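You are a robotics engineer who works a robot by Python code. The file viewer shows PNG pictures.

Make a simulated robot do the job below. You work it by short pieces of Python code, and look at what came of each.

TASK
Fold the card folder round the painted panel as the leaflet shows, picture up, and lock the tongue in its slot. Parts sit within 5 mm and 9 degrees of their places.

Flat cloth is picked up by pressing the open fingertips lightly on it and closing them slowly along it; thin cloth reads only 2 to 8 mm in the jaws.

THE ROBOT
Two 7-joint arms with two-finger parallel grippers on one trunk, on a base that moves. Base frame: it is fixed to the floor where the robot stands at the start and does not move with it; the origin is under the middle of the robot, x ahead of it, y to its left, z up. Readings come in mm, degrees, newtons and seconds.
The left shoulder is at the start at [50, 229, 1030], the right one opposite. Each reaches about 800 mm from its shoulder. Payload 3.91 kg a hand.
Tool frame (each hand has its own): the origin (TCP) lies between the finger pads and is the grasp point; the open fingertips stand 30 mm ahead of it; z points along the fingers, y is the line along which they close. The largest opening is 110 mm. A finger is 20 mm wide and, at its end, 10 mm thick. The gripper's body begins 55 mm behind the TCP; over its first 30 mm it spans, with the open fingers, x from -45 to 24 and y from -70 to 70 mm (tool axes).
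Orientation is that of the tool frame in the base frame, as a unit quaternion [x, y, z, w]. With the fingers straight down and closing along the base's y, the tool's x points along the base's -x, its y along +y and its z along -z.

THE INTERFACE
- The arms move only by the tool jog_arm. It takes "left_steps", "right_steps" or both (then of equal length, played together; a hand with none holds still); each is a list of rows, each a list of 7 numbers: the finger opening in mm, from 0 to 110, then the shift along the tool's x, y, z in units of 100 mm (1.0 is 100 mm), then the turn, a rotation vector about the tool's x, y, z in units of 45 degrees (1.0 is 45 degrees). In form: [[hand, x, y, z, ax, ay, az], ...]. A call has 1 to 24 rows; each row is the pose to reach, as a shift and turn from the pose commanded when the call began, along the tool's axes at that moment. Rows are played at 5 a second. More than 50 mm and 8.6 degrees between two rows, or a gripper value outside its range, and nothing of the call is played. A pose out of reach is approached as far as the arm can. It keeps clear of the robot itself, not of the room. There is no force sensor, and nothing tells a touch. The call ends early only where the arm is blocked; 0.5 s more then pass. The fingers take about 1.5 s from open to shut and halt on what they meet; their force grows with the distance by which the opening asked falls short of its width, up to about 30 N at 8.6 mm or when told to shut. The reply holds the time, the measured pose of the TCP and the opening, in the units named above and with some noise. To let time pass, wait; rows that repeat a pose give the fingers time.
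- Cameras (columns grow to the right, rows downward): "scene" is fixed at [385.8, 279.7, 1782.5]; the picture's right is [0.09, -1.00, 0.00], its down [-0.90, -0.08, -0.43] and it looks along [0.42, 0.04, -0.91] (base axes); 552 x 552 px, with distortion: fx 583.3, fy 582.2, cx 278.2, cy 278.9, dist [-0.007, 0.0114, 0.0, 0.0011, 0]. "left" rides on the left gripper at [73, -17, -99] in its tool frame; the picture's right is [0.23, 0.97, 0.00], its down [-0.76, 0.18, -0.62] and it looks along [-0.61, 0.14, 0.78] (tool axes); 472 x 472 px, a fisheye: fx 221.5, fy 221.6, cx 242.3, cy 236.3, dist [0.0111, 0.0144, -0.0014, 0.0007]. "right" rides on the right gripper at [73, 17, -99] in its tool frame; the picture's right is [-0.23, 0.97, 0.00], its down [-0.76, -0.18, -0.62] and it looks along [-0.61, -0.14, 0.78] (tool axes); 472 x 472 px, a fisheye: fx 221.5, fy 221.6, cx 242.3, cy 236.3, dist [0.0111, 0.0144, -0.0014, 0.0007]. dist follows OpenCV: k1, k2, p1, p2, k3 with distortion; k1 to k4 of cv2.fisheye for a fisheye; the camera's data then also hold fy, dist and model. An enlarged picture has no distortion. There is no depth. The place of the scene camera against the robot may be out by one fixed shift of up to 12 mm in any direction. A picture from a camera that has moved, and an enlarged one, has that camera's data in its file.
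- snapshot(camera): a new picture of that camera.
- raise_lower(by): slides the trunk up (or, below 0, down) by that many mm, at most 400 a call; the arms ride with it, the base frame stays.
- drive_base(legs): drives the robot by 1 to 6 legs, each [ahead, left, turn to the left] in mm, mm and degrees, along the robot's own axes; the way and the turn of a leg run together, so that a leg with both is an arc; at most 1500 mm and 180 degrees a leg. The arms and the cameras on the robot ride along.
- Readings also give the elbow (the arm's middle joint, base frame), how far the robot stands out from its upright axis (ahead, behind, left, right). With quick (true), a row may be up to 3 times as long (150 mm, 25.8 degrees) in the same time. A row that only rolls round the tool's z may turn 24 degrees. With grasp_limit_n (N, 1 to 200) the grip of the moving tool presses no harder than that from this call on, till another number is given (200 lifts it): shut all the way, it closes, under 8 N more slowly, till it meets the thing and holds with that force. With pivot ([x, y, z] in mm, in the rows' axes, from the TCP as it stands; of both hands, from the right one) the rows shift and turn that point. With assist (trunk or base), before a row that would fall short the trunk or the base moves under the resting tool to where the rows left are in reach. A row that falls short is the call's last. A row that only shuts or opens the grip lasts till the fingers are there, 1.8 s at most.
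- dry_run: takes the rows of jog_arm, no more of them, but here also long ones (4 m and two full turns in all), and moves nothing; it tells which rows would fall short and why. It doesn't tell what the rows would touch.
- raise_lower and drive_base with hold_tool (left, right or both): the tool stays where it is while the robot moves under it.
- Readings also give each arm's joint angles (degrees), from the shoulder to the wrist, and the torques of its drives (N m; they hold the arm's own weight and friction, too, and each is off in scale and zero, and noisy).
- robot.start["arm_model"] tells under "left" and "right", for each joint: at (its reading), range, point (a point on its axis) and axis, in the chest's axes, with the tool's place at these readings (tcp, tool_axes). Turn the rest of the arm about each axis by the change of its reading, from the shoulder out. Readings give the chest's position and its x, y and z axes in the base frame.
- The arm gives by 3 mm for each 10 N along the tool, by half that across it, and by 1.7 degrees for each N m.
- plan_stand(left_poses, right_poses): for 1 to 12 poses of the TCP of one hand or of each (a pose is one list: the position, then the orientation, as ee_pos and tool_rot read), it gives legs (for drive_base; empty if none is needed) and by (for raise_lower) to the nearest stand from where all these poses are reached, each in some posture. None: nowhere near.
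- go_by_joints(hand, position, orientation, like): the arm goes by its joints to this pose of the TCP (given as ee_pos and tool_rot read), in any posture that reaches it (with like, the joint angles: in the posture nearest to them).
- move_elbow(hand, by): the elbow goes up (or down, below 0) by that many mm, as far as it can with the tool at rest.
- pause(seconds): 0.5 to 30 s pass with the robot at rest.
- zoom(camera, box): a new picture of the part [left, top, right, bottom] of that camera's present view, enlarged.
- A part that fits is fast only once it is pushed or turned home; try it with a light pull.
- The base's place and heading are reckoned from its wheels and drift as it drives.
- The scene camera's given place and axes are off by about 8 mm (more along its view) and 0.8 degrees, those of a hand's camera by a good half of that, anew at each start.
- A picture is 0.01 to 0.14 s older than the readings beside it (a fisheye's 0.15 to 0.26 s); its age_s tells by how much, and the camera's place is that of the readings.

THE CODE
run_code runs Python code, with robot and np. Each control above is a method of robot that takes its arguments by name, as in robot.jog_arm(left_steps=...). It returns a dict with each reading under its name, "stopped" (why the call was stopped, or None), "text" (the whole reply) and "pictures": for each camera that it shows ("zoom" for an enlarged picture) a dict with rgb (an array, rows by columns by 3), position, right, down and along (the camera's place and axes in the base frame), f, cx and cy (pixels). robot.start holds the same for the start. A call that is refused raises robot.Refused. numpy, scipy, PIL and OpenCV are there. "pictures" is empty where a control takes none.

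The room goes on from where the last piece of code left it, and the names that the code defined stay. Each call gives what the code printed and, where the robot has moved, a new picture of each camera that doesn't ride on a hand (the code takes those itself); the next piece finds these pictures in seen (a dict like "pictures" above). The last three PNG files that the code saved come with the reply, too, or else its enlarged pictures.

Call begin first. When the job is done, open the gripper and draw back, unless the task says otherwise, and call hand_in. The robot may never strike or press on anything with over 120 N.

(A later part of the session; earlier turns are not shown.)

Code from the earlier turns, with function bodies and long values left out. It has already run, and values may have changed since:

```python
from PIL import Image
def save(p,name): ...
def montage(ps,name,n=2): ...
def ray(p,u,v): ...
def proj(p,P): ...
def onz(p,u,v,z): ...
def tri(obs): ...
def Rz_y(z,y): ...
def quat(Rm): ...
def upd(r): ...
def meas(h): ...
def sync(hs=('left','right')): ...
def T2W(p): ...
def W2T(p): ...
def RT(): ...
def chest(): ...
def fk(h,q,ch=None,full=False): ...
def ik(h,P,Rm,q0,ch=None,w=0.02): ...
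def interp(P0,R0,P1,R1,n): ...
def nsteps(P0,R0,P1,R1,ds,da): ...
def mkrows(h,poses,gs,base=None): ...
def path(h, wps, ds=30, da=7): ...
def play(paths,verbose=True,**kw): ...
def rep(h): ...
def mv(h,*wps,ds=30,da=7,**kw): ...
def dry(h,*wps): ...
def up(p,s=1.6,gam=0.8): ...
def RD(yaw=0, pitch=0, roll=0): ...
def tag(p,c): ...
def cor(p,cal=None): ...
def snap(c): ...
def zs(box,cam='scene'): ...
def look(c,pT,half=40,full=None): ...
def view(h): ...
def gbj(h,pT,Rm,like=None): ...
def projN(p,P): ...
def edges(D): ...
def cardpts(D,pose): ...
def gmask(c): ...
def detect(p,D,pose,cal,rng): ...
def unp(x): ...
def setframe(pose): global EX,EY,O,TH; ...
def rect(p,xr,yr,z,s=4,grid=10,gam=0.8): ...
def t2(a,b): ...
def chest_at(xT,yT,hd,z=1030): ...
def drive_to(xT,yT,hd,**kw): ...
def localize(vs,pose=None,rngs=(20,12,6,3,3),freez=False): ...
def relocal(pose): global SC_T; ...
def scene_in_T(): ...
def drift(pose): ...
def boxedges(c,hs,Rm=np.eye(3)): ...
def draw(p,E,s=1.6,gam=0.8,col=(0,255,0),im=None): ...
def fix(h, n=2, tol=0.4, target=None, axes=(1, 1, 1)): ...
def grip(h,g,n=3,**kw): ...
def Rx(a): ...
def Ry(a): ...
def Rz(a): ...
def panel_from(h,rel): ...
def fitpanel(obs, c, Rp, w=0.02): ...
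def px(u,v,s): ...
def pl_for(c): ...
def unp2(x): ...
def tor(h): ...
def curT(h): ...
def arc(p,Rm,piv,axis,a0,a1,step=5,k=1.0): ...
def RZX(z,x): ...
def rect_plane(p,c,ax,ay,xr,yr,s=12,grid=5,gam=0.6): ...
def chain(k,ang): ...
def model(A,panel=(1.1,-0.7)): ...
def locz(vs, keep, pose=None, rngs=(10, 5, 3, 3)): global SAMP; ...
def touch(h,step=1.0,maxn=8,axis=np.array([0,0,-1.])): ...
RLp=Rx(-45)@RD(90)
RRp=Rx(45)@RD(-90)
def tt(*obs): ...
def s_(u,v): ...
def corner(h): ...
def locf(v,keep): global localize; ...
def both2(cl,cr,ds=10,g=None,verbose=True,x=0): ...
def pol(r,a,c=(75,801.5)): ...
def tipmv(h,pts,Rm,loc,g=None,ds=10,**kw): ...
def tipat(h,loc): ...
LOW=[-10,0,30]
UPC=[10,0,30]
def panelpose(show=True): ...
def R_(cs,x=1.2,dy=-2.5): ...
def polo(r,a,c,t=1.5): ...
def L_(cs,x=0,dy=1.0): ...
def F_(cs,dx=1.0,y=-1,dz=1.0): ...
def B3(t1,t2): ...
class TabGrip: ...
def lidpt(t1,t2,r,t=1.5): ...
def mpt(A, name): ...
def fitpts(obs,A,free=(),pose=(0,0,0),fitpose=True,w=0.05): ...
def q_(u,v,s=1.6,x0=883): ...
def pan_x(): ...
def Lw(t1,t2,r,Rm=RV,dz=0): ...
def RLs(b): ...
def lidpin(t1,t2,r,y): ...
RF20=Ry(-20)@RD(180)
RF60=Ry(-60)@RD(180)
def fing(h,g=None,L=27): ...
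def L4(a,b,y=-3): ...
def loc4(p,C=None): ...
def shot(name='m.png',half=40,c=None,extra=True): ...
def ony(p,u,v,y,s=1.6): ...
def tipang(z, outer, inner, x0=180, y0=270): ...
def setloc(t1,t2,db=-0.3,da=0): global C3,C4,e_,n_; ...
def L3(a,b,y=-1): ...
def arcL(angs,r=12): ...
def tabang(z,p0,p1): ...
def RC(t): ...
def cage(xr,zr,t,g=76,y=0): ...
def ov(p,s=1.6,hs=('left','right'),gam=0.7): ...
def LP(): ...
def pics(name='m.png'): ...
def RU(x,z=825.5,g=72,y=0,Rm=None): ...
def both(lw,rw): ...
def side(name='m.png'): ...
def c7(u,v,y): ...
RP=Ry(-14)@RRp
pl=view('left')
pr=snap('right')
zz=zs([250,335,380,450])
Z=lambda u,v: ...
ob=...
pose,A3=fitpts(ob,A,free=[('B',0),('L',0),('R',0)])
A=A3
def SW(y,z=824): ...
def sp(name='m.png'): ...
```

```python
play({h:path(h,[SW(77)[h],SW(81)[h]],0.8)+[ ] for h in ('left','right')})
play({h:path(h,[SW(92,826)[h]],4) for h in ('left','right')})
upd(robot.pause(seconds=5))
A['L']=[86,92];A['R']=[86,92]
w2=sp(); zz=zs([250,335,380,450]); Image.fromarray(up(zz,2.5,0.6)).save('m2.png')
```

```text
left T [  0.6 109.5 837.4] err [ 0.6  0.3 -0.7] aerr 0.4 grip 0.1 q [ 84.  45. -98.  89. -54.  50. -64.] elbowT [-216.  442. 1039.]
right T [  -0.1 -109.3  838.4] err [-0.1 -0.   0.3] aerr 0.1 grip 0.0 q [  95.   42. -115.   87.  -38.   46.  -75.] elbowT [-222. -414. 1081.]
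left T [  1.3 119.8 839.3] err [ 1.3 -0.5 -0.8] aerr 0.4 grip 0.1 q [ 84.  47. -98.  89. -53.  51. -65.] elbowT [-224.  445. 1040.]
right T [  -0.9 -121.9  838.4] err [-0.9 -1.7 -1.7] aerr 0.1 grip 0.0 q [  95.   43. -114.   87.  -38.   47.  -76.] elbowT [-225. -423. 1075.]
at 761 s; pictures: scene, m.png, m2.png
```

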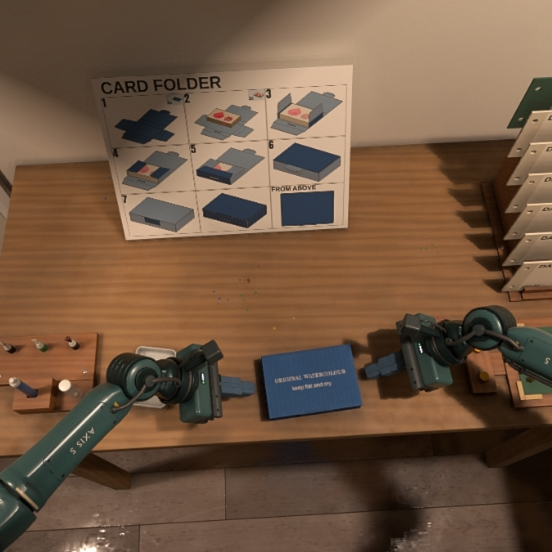

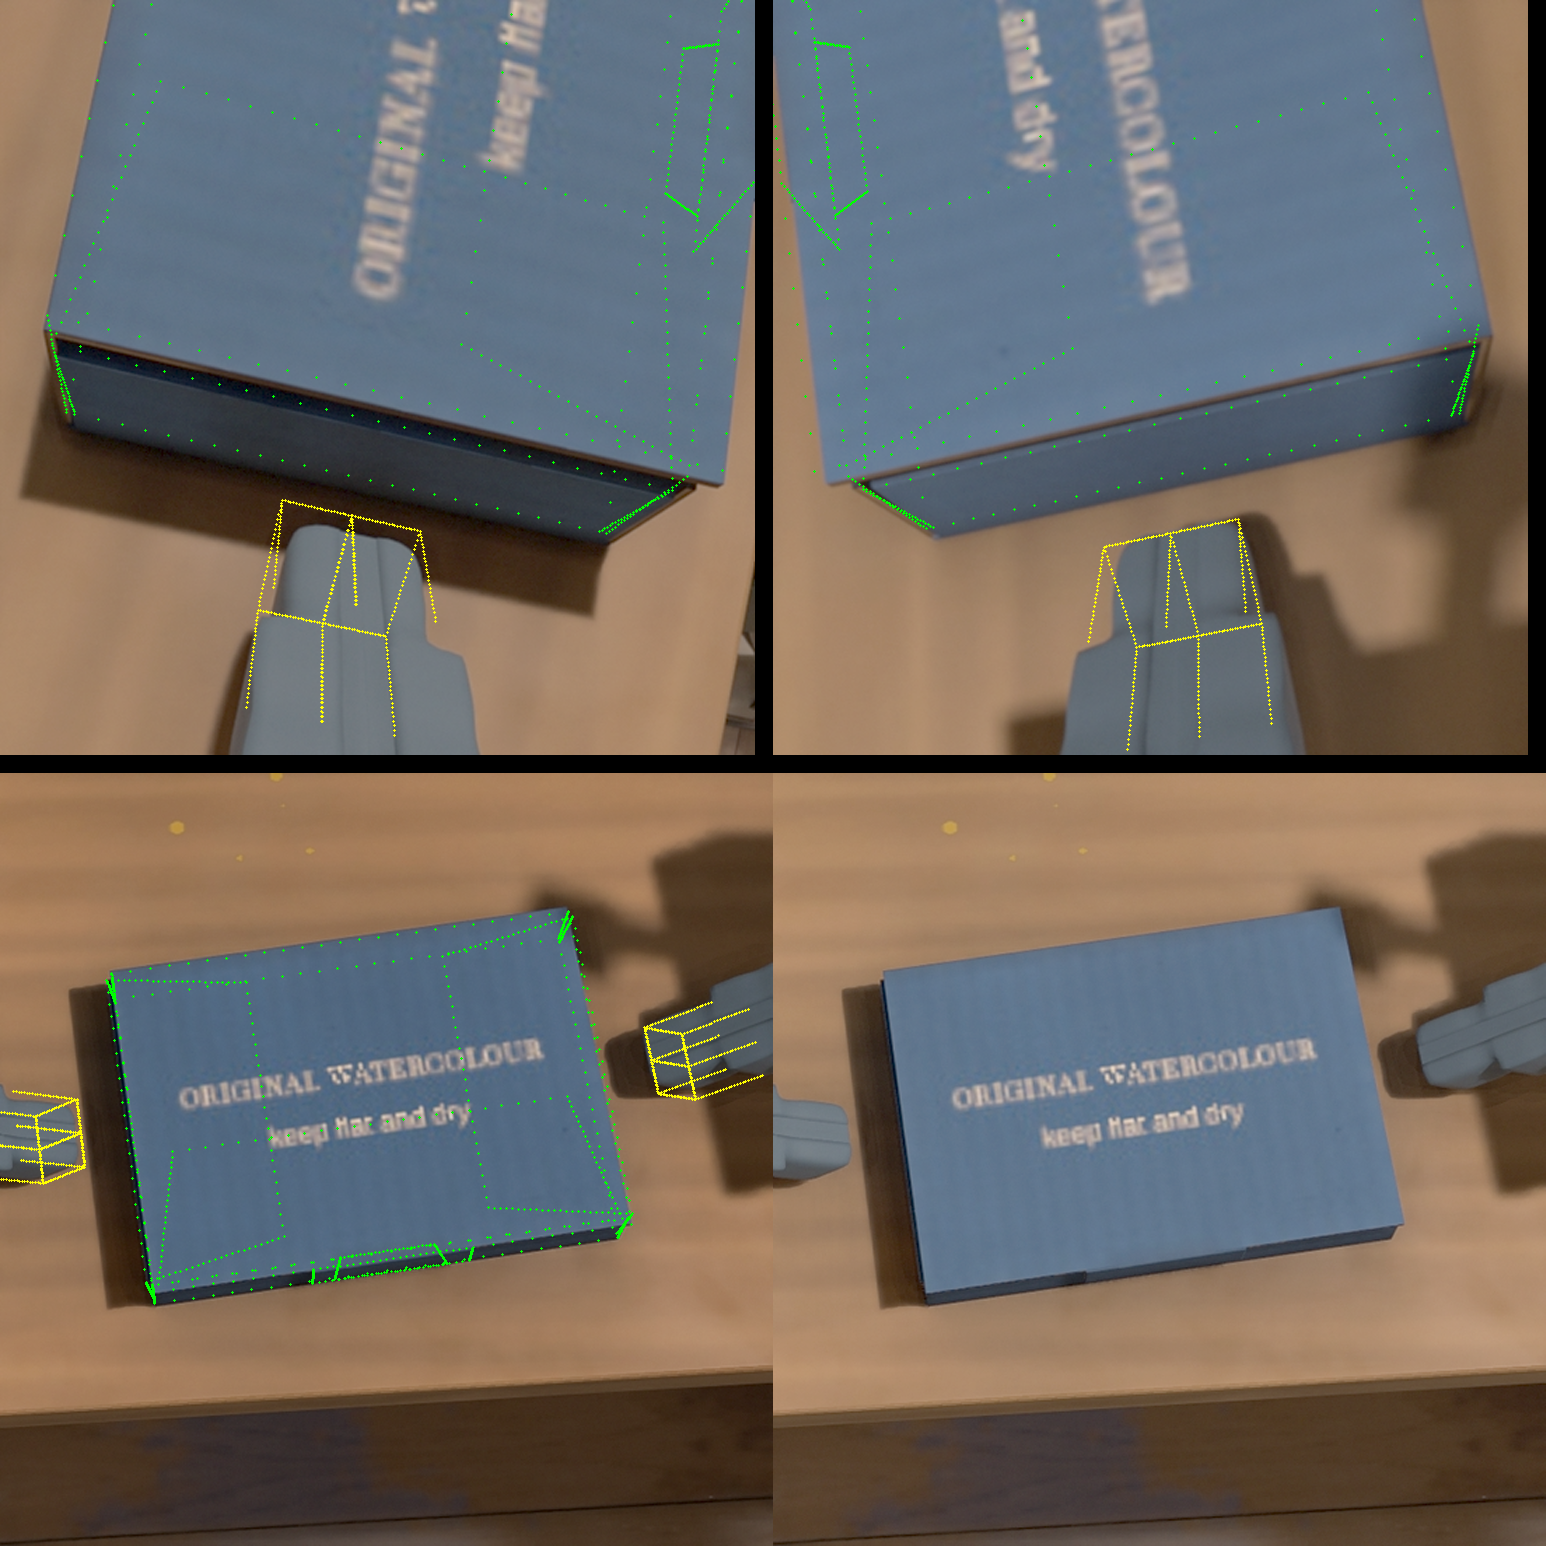

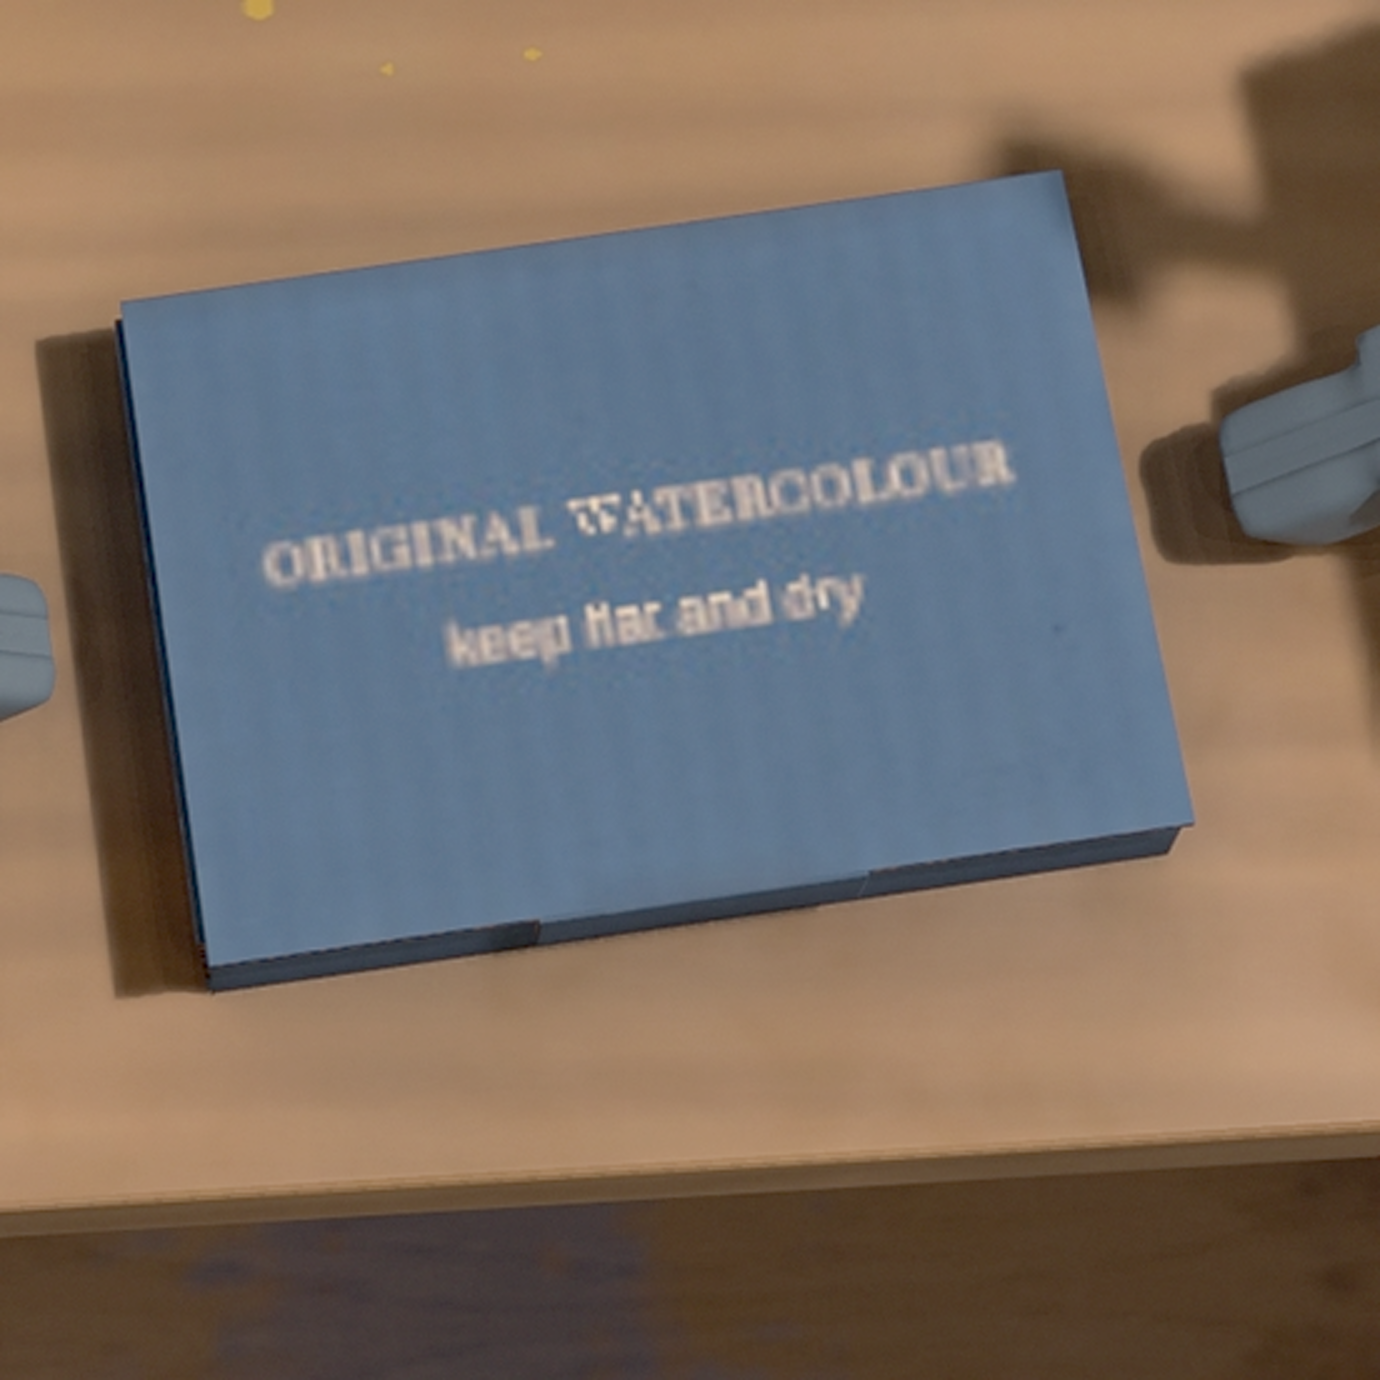

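```python
p0=dict(robot.start['pictures']['scene']); pn=snap('scene')
for k in pn:
    if k not in p0: p0[k]=pn[k]
r0=rect(p0,(-110,330),(-340,340),801,1.45,20); r1=rect(pn,(-110,330),(-340,340),801,1.45,20)
montage([r0,r1],'m.png',2)
montage([up(p0,1.7),up(pn,1.7)],'m2.png',2)
```

```text
at 761 s; pictures: m.png, m2.png
```

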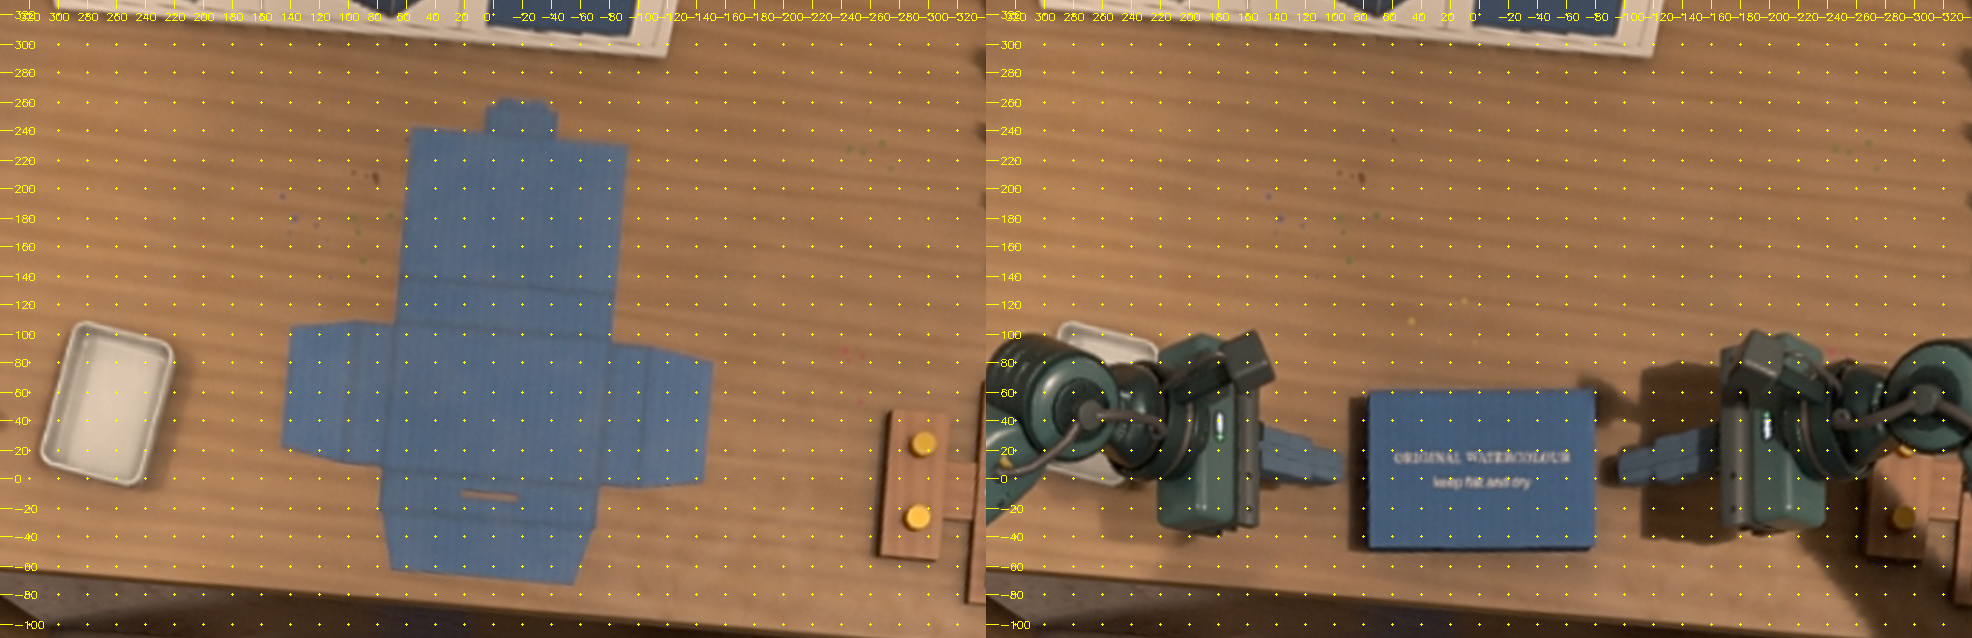

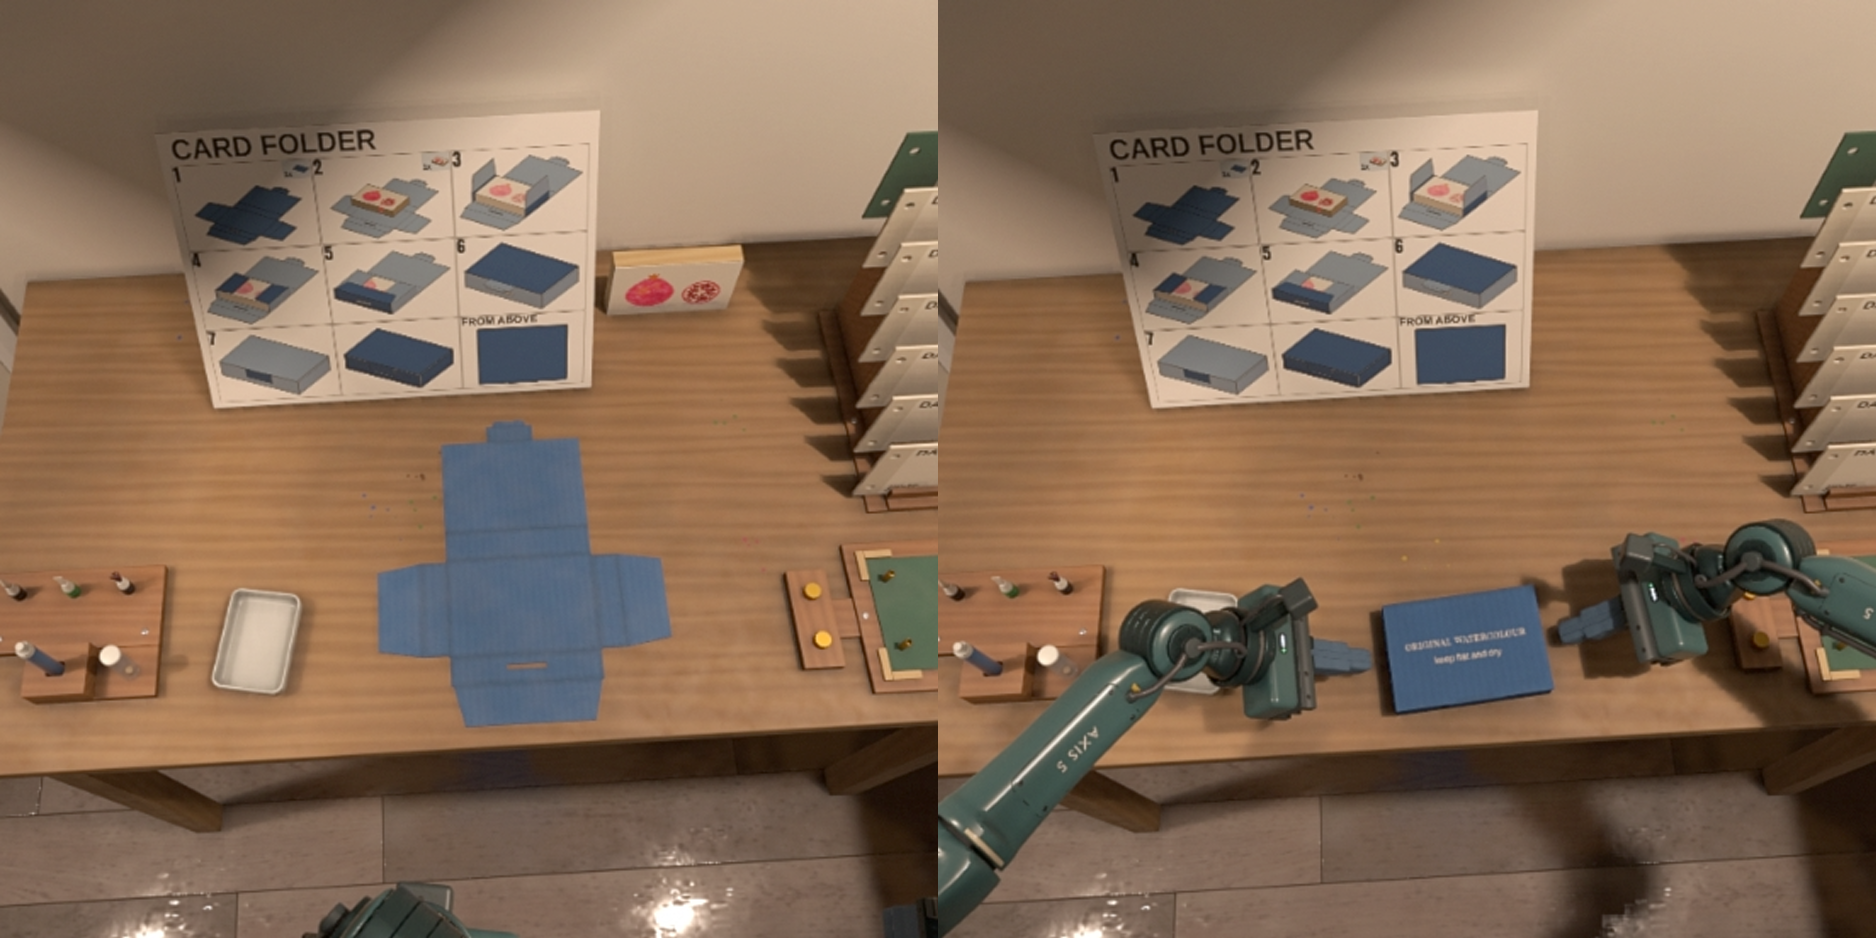

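```python
RF35=Ry(-35)@RD(180)
play({'left':path('left',[((0,160,900),RLp,0),((-20,180,960),RLp,0)],20),'right':path('right',[((0,-150,900),RRp,0),((-50,-140,940),RRp,0)],20)})
w2=[((-80,-90,950),RF20,24),((-105,0,900),RF35,24),(np.array([-70,0,826])-RF35@np.array(UPC,float),RF35,24)]
endp=(np.array([-1.3,1.8,820])-Rz(-4.7)@RF35@np.array(UPC,float),Rz(-4.7)@RF35,24)
dry('right',*w2,endp)
```

```text
left T [-17.7 180.7 960.2] err [2.3 0.7 0.2] aerr 0.4 grip 0.1 q [ 99.  58. -96.  95. -47.  65. -61.] elbowT [-267.  483. 1089.]
right T [ -50.  -140.5  939.2] err [ 0.  -0.5 -0.8] aerr 0.1 grip 0.0 q [ 113.   53. -118.  102.  -38.   52.  -65.] elbowT [-279. -464. 1133.]
every row is in reach
at 763 s; pictures: scene
```

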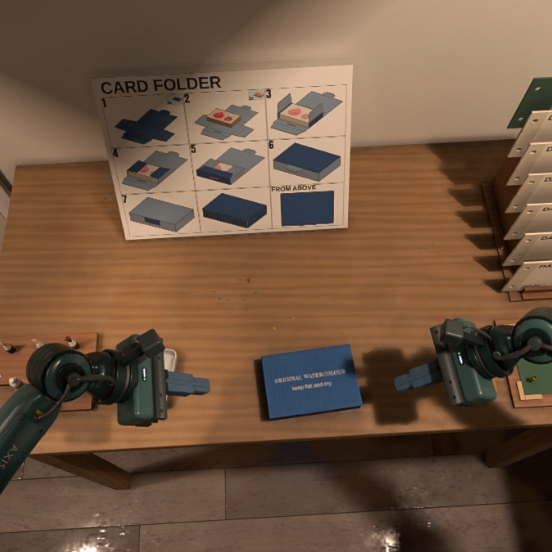

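```python
mv('right',*w2,ds=22,da=7)
tipmv('right',[(-60,0,820.5)],RF35,UPC,g=24,ds=5); print(tipat('right',UPC),tipat('right',LOW))
upd(robot.pause(seconds=0.5)); a=look('right',[-55,0,820],70); zz=zs([250,335,380,450])
A['L']=[89,89];A['R']=[90,88]; A['B']=[91,88,90,90]
montage([ov(a,hs=('right',),gam=0.5),ov(zz,1.4,hs=('right',))],'m.png',2)
```

```text
right T [-94.8  -0.4 845. ] err [ 0.6 -0.4  0.2] aerr 0.2 grip 23.8 q [ 122.   -1. -130.  119. -115.   57.  127.] elbowT [-192. -208. 1219.]
right T [-85.1  -2.  840.1] err [ 0.3 -2.   0.8] aerr 0.3 grip 23.8 q [ 121.   -0. -131.  117. -116.   56.  126.] elbowT [-187. -211. 1217.]
[-59.8  -1.9 821.2] [-76.2  -2.  809.8]
at 770 s; pictures: scene, m.png
```

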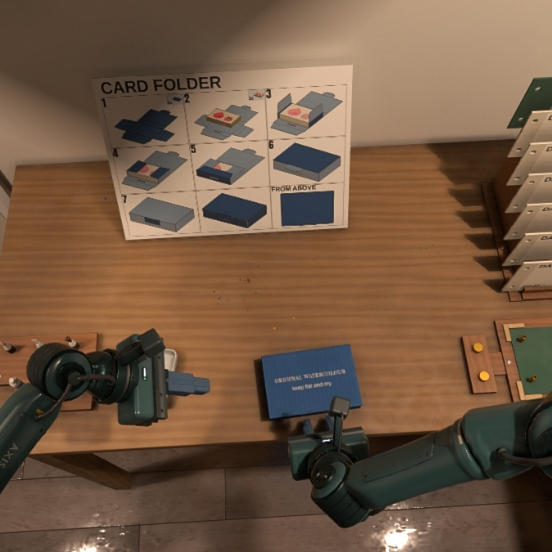

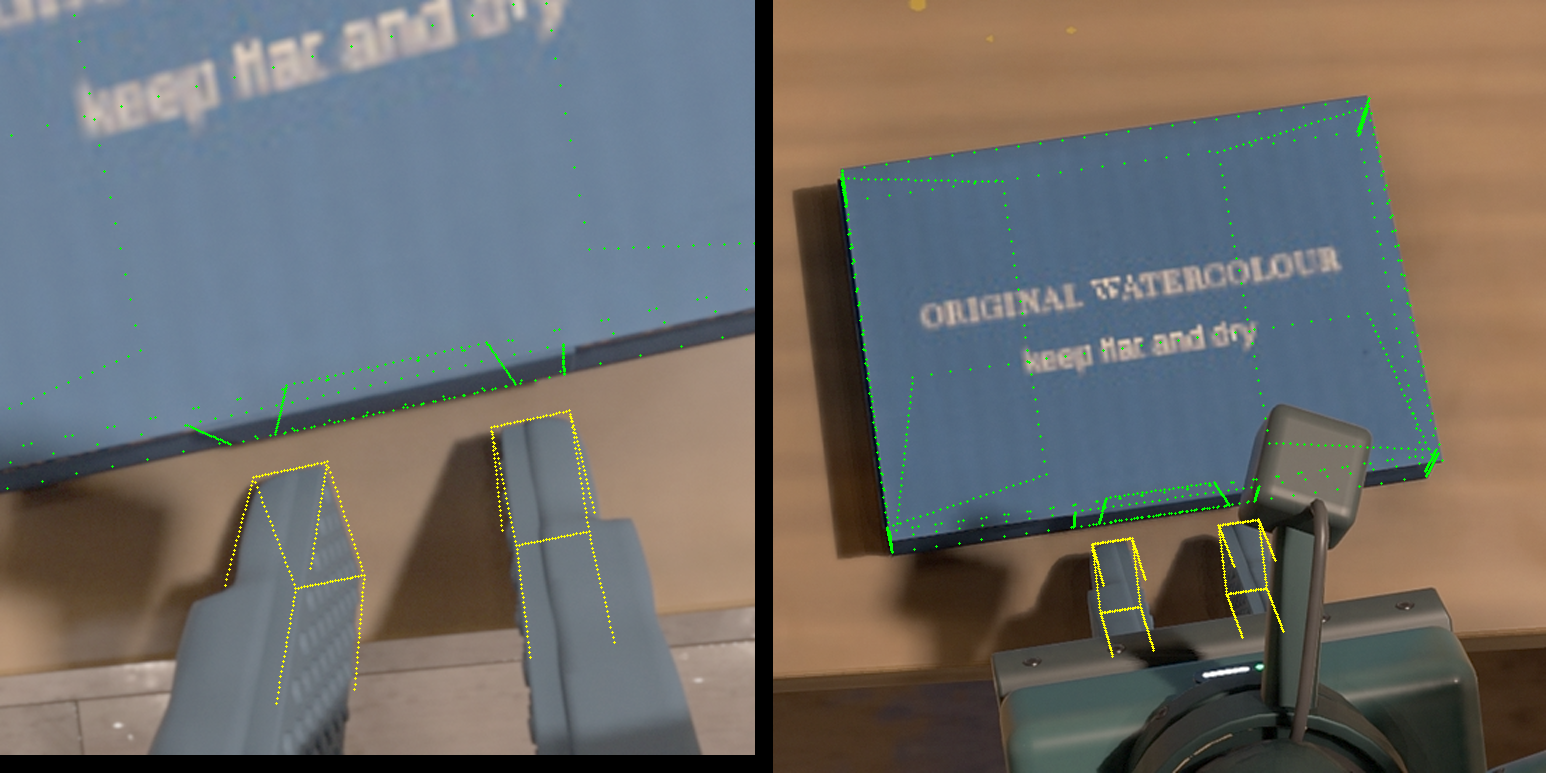

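```python
tipmv('right',[(-53,0.5,820)],RF35,UPC,g=24,ds=1.5)
wps=[]
for t in np.linspace(0,1,19)[1:]:
    Rm=Rz(-4.7*t)@RF35; wps.append((np.array([-53+51.7*t,0.5+1.5*t,820])-Rm@np.array(UPC,float),Rm,24))
mv('right',*wps,ds=3); print(tipat('right',UPC),tor('right'))
Rm=Rz(-4.7)@RF35
tipmv('right',[(-5,2.3,820),(-20,3.5,823)],Rm,UPC,g=24,ds=2)
tipmv('right',[(-45,5,850)],Rm,UPC,g=24,ds=10)
upd(robot.pause(seconds=1)); zz=zs([245,305,375,420]); Image.fromarray(up(zz,2.5,0.6)).save('m2.png')
```

```text
right T [-77.   -0.9 840.6] err [ 1.4 -1.4  1.8] aerr 0.3 grip 23.8 q [ 121.   -0. -131.  115. -115.   55.  124.] elbowT [-188. -209. 1209.]
right T [-27.    3.3 838.7] err [-0.3 -0.8 -0.1] aerr 0.2 grip 23.8 q [ 116.    1. -130.  104. -112.   57.  116.] elbowT [-176. -218. 1188.]
[ -1.6   1.2 819.9] [12.8  3.8  3.7 -2.1 -0.3  0.1  0. ]
right T [-45.4   6.1 842.6] err [-0.1  0.5  0.8] aerr 0.5 grip 23.8 q [ 117.    1. -128.  108. -112.   59.  120.] elbowT [-177. -216. 1191.]
right T [-69.6   6.6 869.4] err [ 0.8 -0.5  0.6] aerr 0.4 grip 23.8 q [ 121.    1. -126.  113. -109.   61.  121.] elbowT [-189. -220. 1215.]
at 779 s; pictures: scene, m2.png
```

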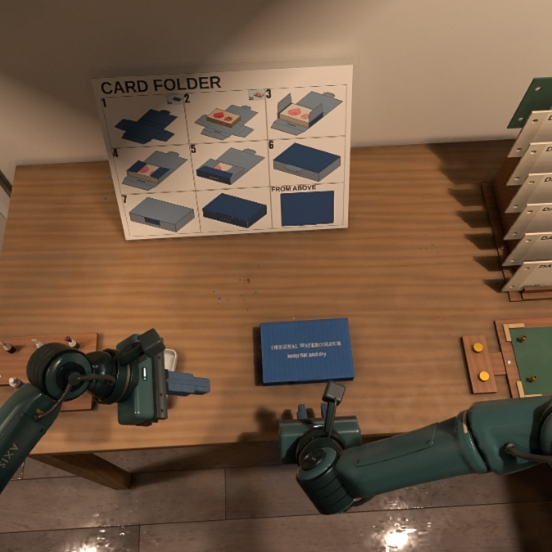

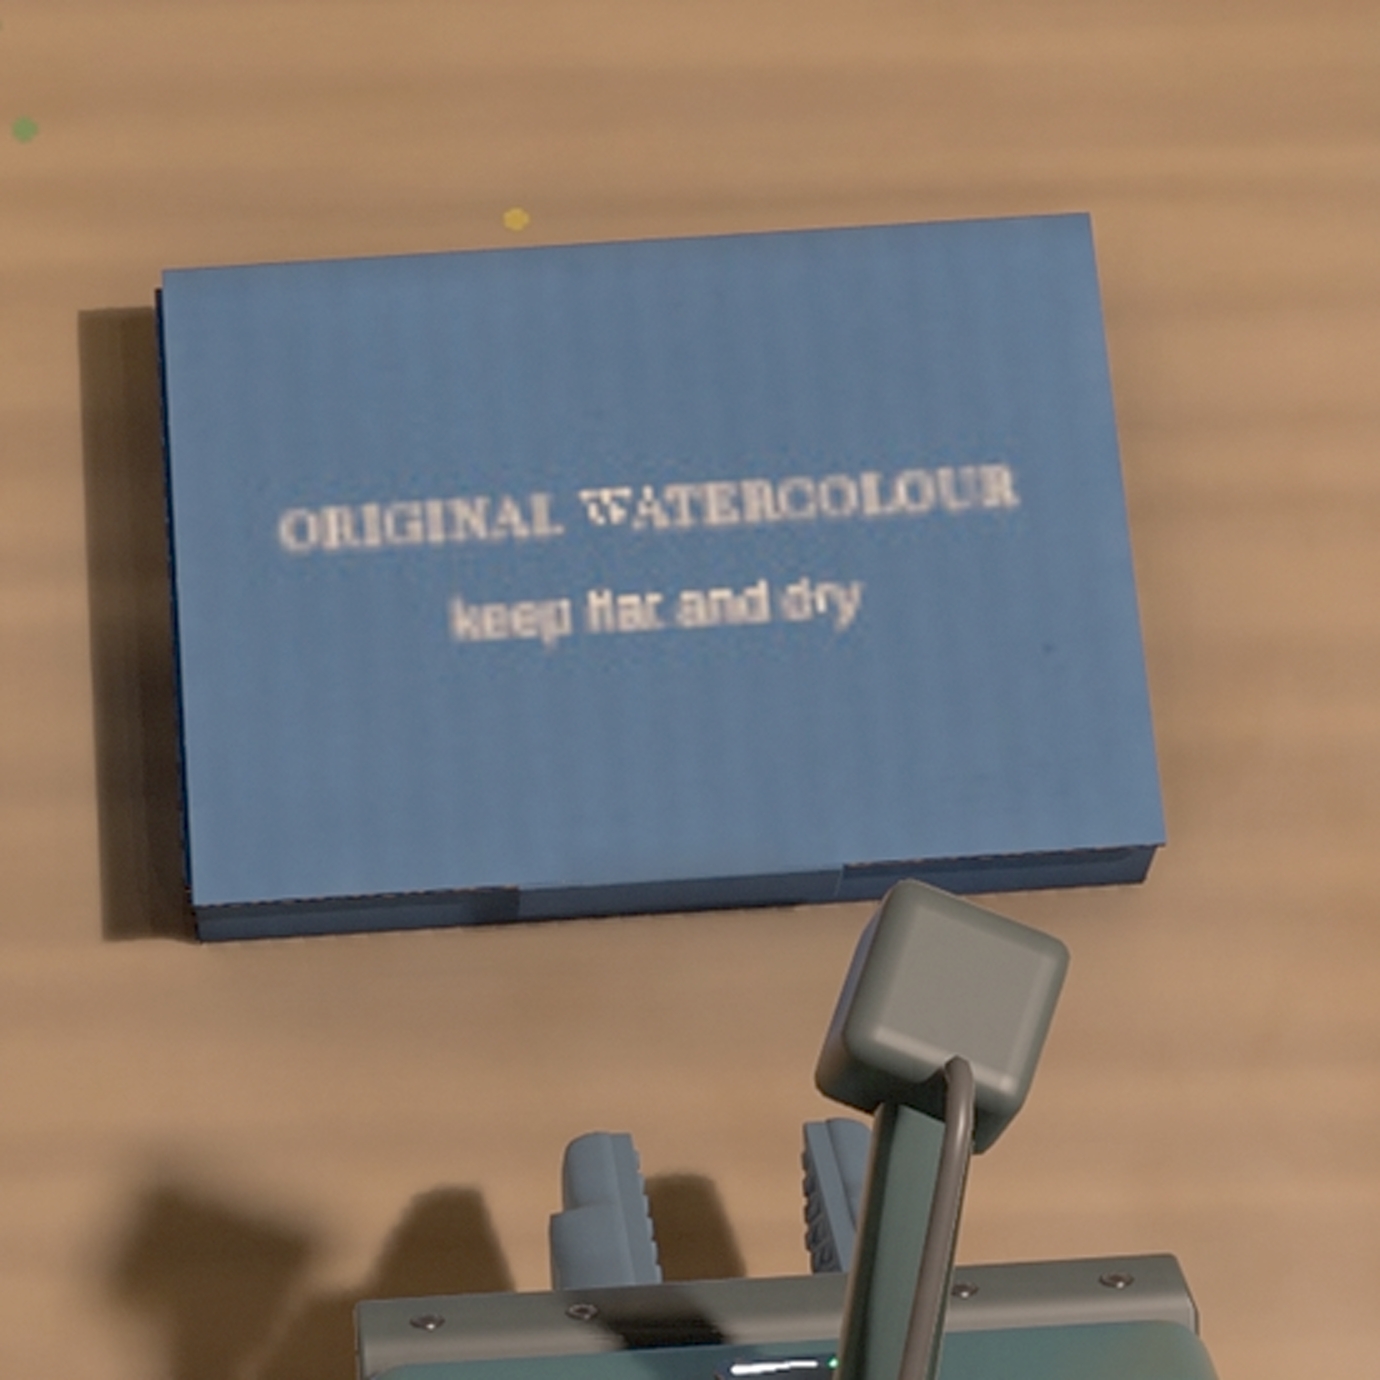

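```python
setframe((51.5,-2.5,-4.7))
ob=[(zz,('B',0,1),)+Z(163,273),(zz,('B',0,2),)+Z(1089,215),(zz,('B',1,1),)+Z(192,905),(zz,('B',1,2),)+Z(1165,843),
    (zz,('F',0,3),)+Z(201,939),(zz,('F',0,0),)+Z(1144,879),(zz,('L',0,2),)+Z(158,290)]
pose,A3=fitpts(ob,A,free=[('B',0),('L',0)]); setframe(pose); A=A3; A['B'][1]=179-A['B'][0]
RF80=Ry(-78)@RD(180)
dry('right',((-135,0,850),RF60),((-130,0,835),RF80))
RLv=Rx(-78)@RD(90)
dry('left',((-95,150,900),RLp),((-100,85,858),RLv))
print(RLv@np.array([73,-17,-99]))
```

```text
res [-0.5, 0.8, 0.4, 0.9, 0.9, -0.4, 0.3, -0.4, -0.2, -0.1, -0.9, -0.2, -0.0, -0.4]
pose [1.27, 1.62, 0.37] {'L': [88.2, 89.0], 'R': [90, 88], 'F': [90, 88], 'B': [91.3, 88.0, 90.0, 90.0]}
every row is in reach
every row is in reach
[17.  81.7 92. ]
at 779 s; pictures: scene
```

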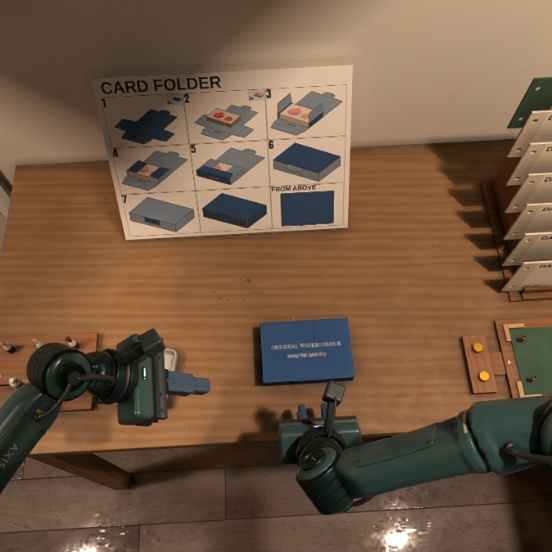

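```python
mv('right',((-135,0,850),RF60,60),((-135,0,835),RF80,60),ds=15,da=6)
mv('left',((-95,150,915),RLp,0),((-100,95,868),RLv,0),ds=15,da=6)
upd(robot.pause(seconds=1))
f1=look('right',[-52,0,818],85); f2=look('right',[-52,0,818],39); g1=look('left',[-53,18,820],39); g2=look('left',[-10,70,818],70); zA=zs([245,305,375,420])
montage([up(f1,1.6,0.45),up(f2,1.6,0.4),up(g1,1.6,0.4),up(g2,1.6,0.45)],'m.png',2)
```

```text
right T [-133.7    1.2  835.7] err [1.3 1.2 0.7] aerr 0.2 grip 60.1 q [ 101.  -14. -137.  114. -151.  106.  150.] elbowT [-204. -154. 1109.]
left T [-99.4  96.5 868.3] err [0.6 1.5 0.3] aerr 0.2 grip 0.1 q [ 66.  52. -85.  91. -20.  52. -97.] elbowT [-345.  440.  981.]
at 786 s; pictures: scene, m.png
```

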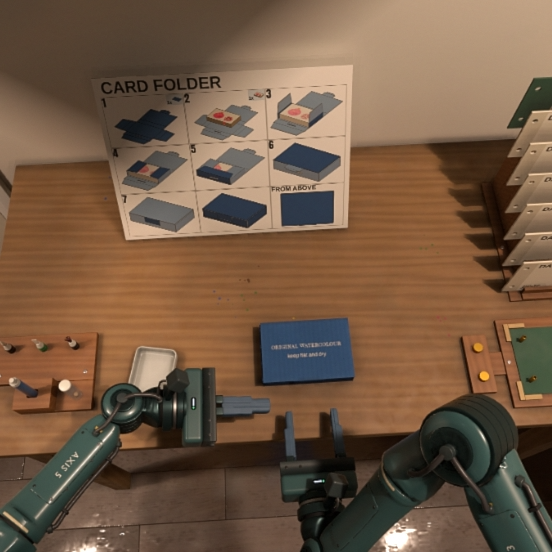

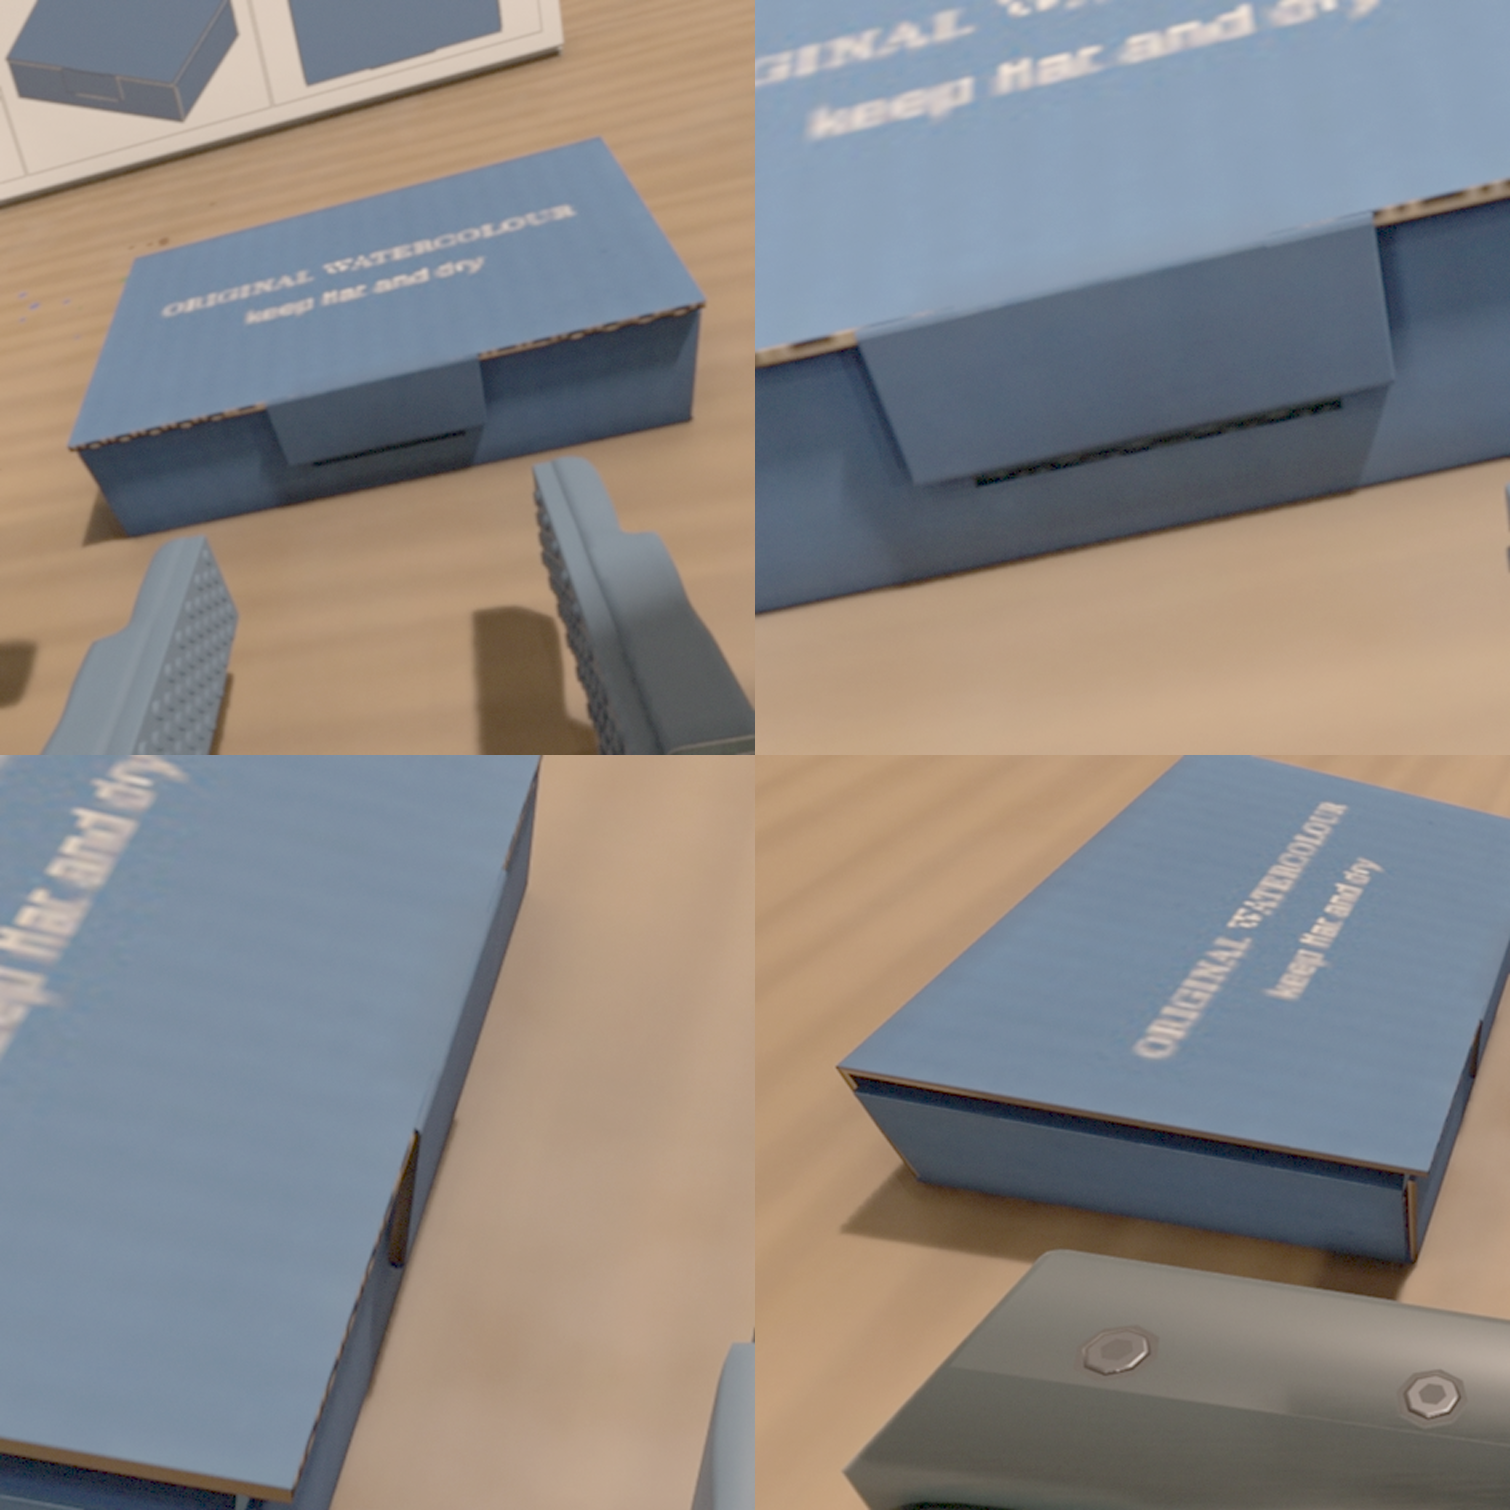

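```python
upd(robot.pause(seconds=30)); upd(robot.pause(seconds=30))
f3=look('right',[-52,0,818],39); g3=look('left',[-53,18,820],39); zB=zs([245,305,375,420])
montage([up(f2,1.6,0.4),up(f3,1.6,0.4),up(g1,1.6,0.4),up(g3,1.6,0.4)],'m.png',2)
d=np.abs(zA['rgb'].astype(int)-zB['rgb'].astype(int)).max(2)
montage([up(zB,1.5,0.6),up(np.repeat(np.clip(d*4,0,255).astype(np.uint8)[...,None],3,2),1.5,1)],'m2.png',2)
```

```text
at 846 s; pictures: scene, m.png, m2.png
```

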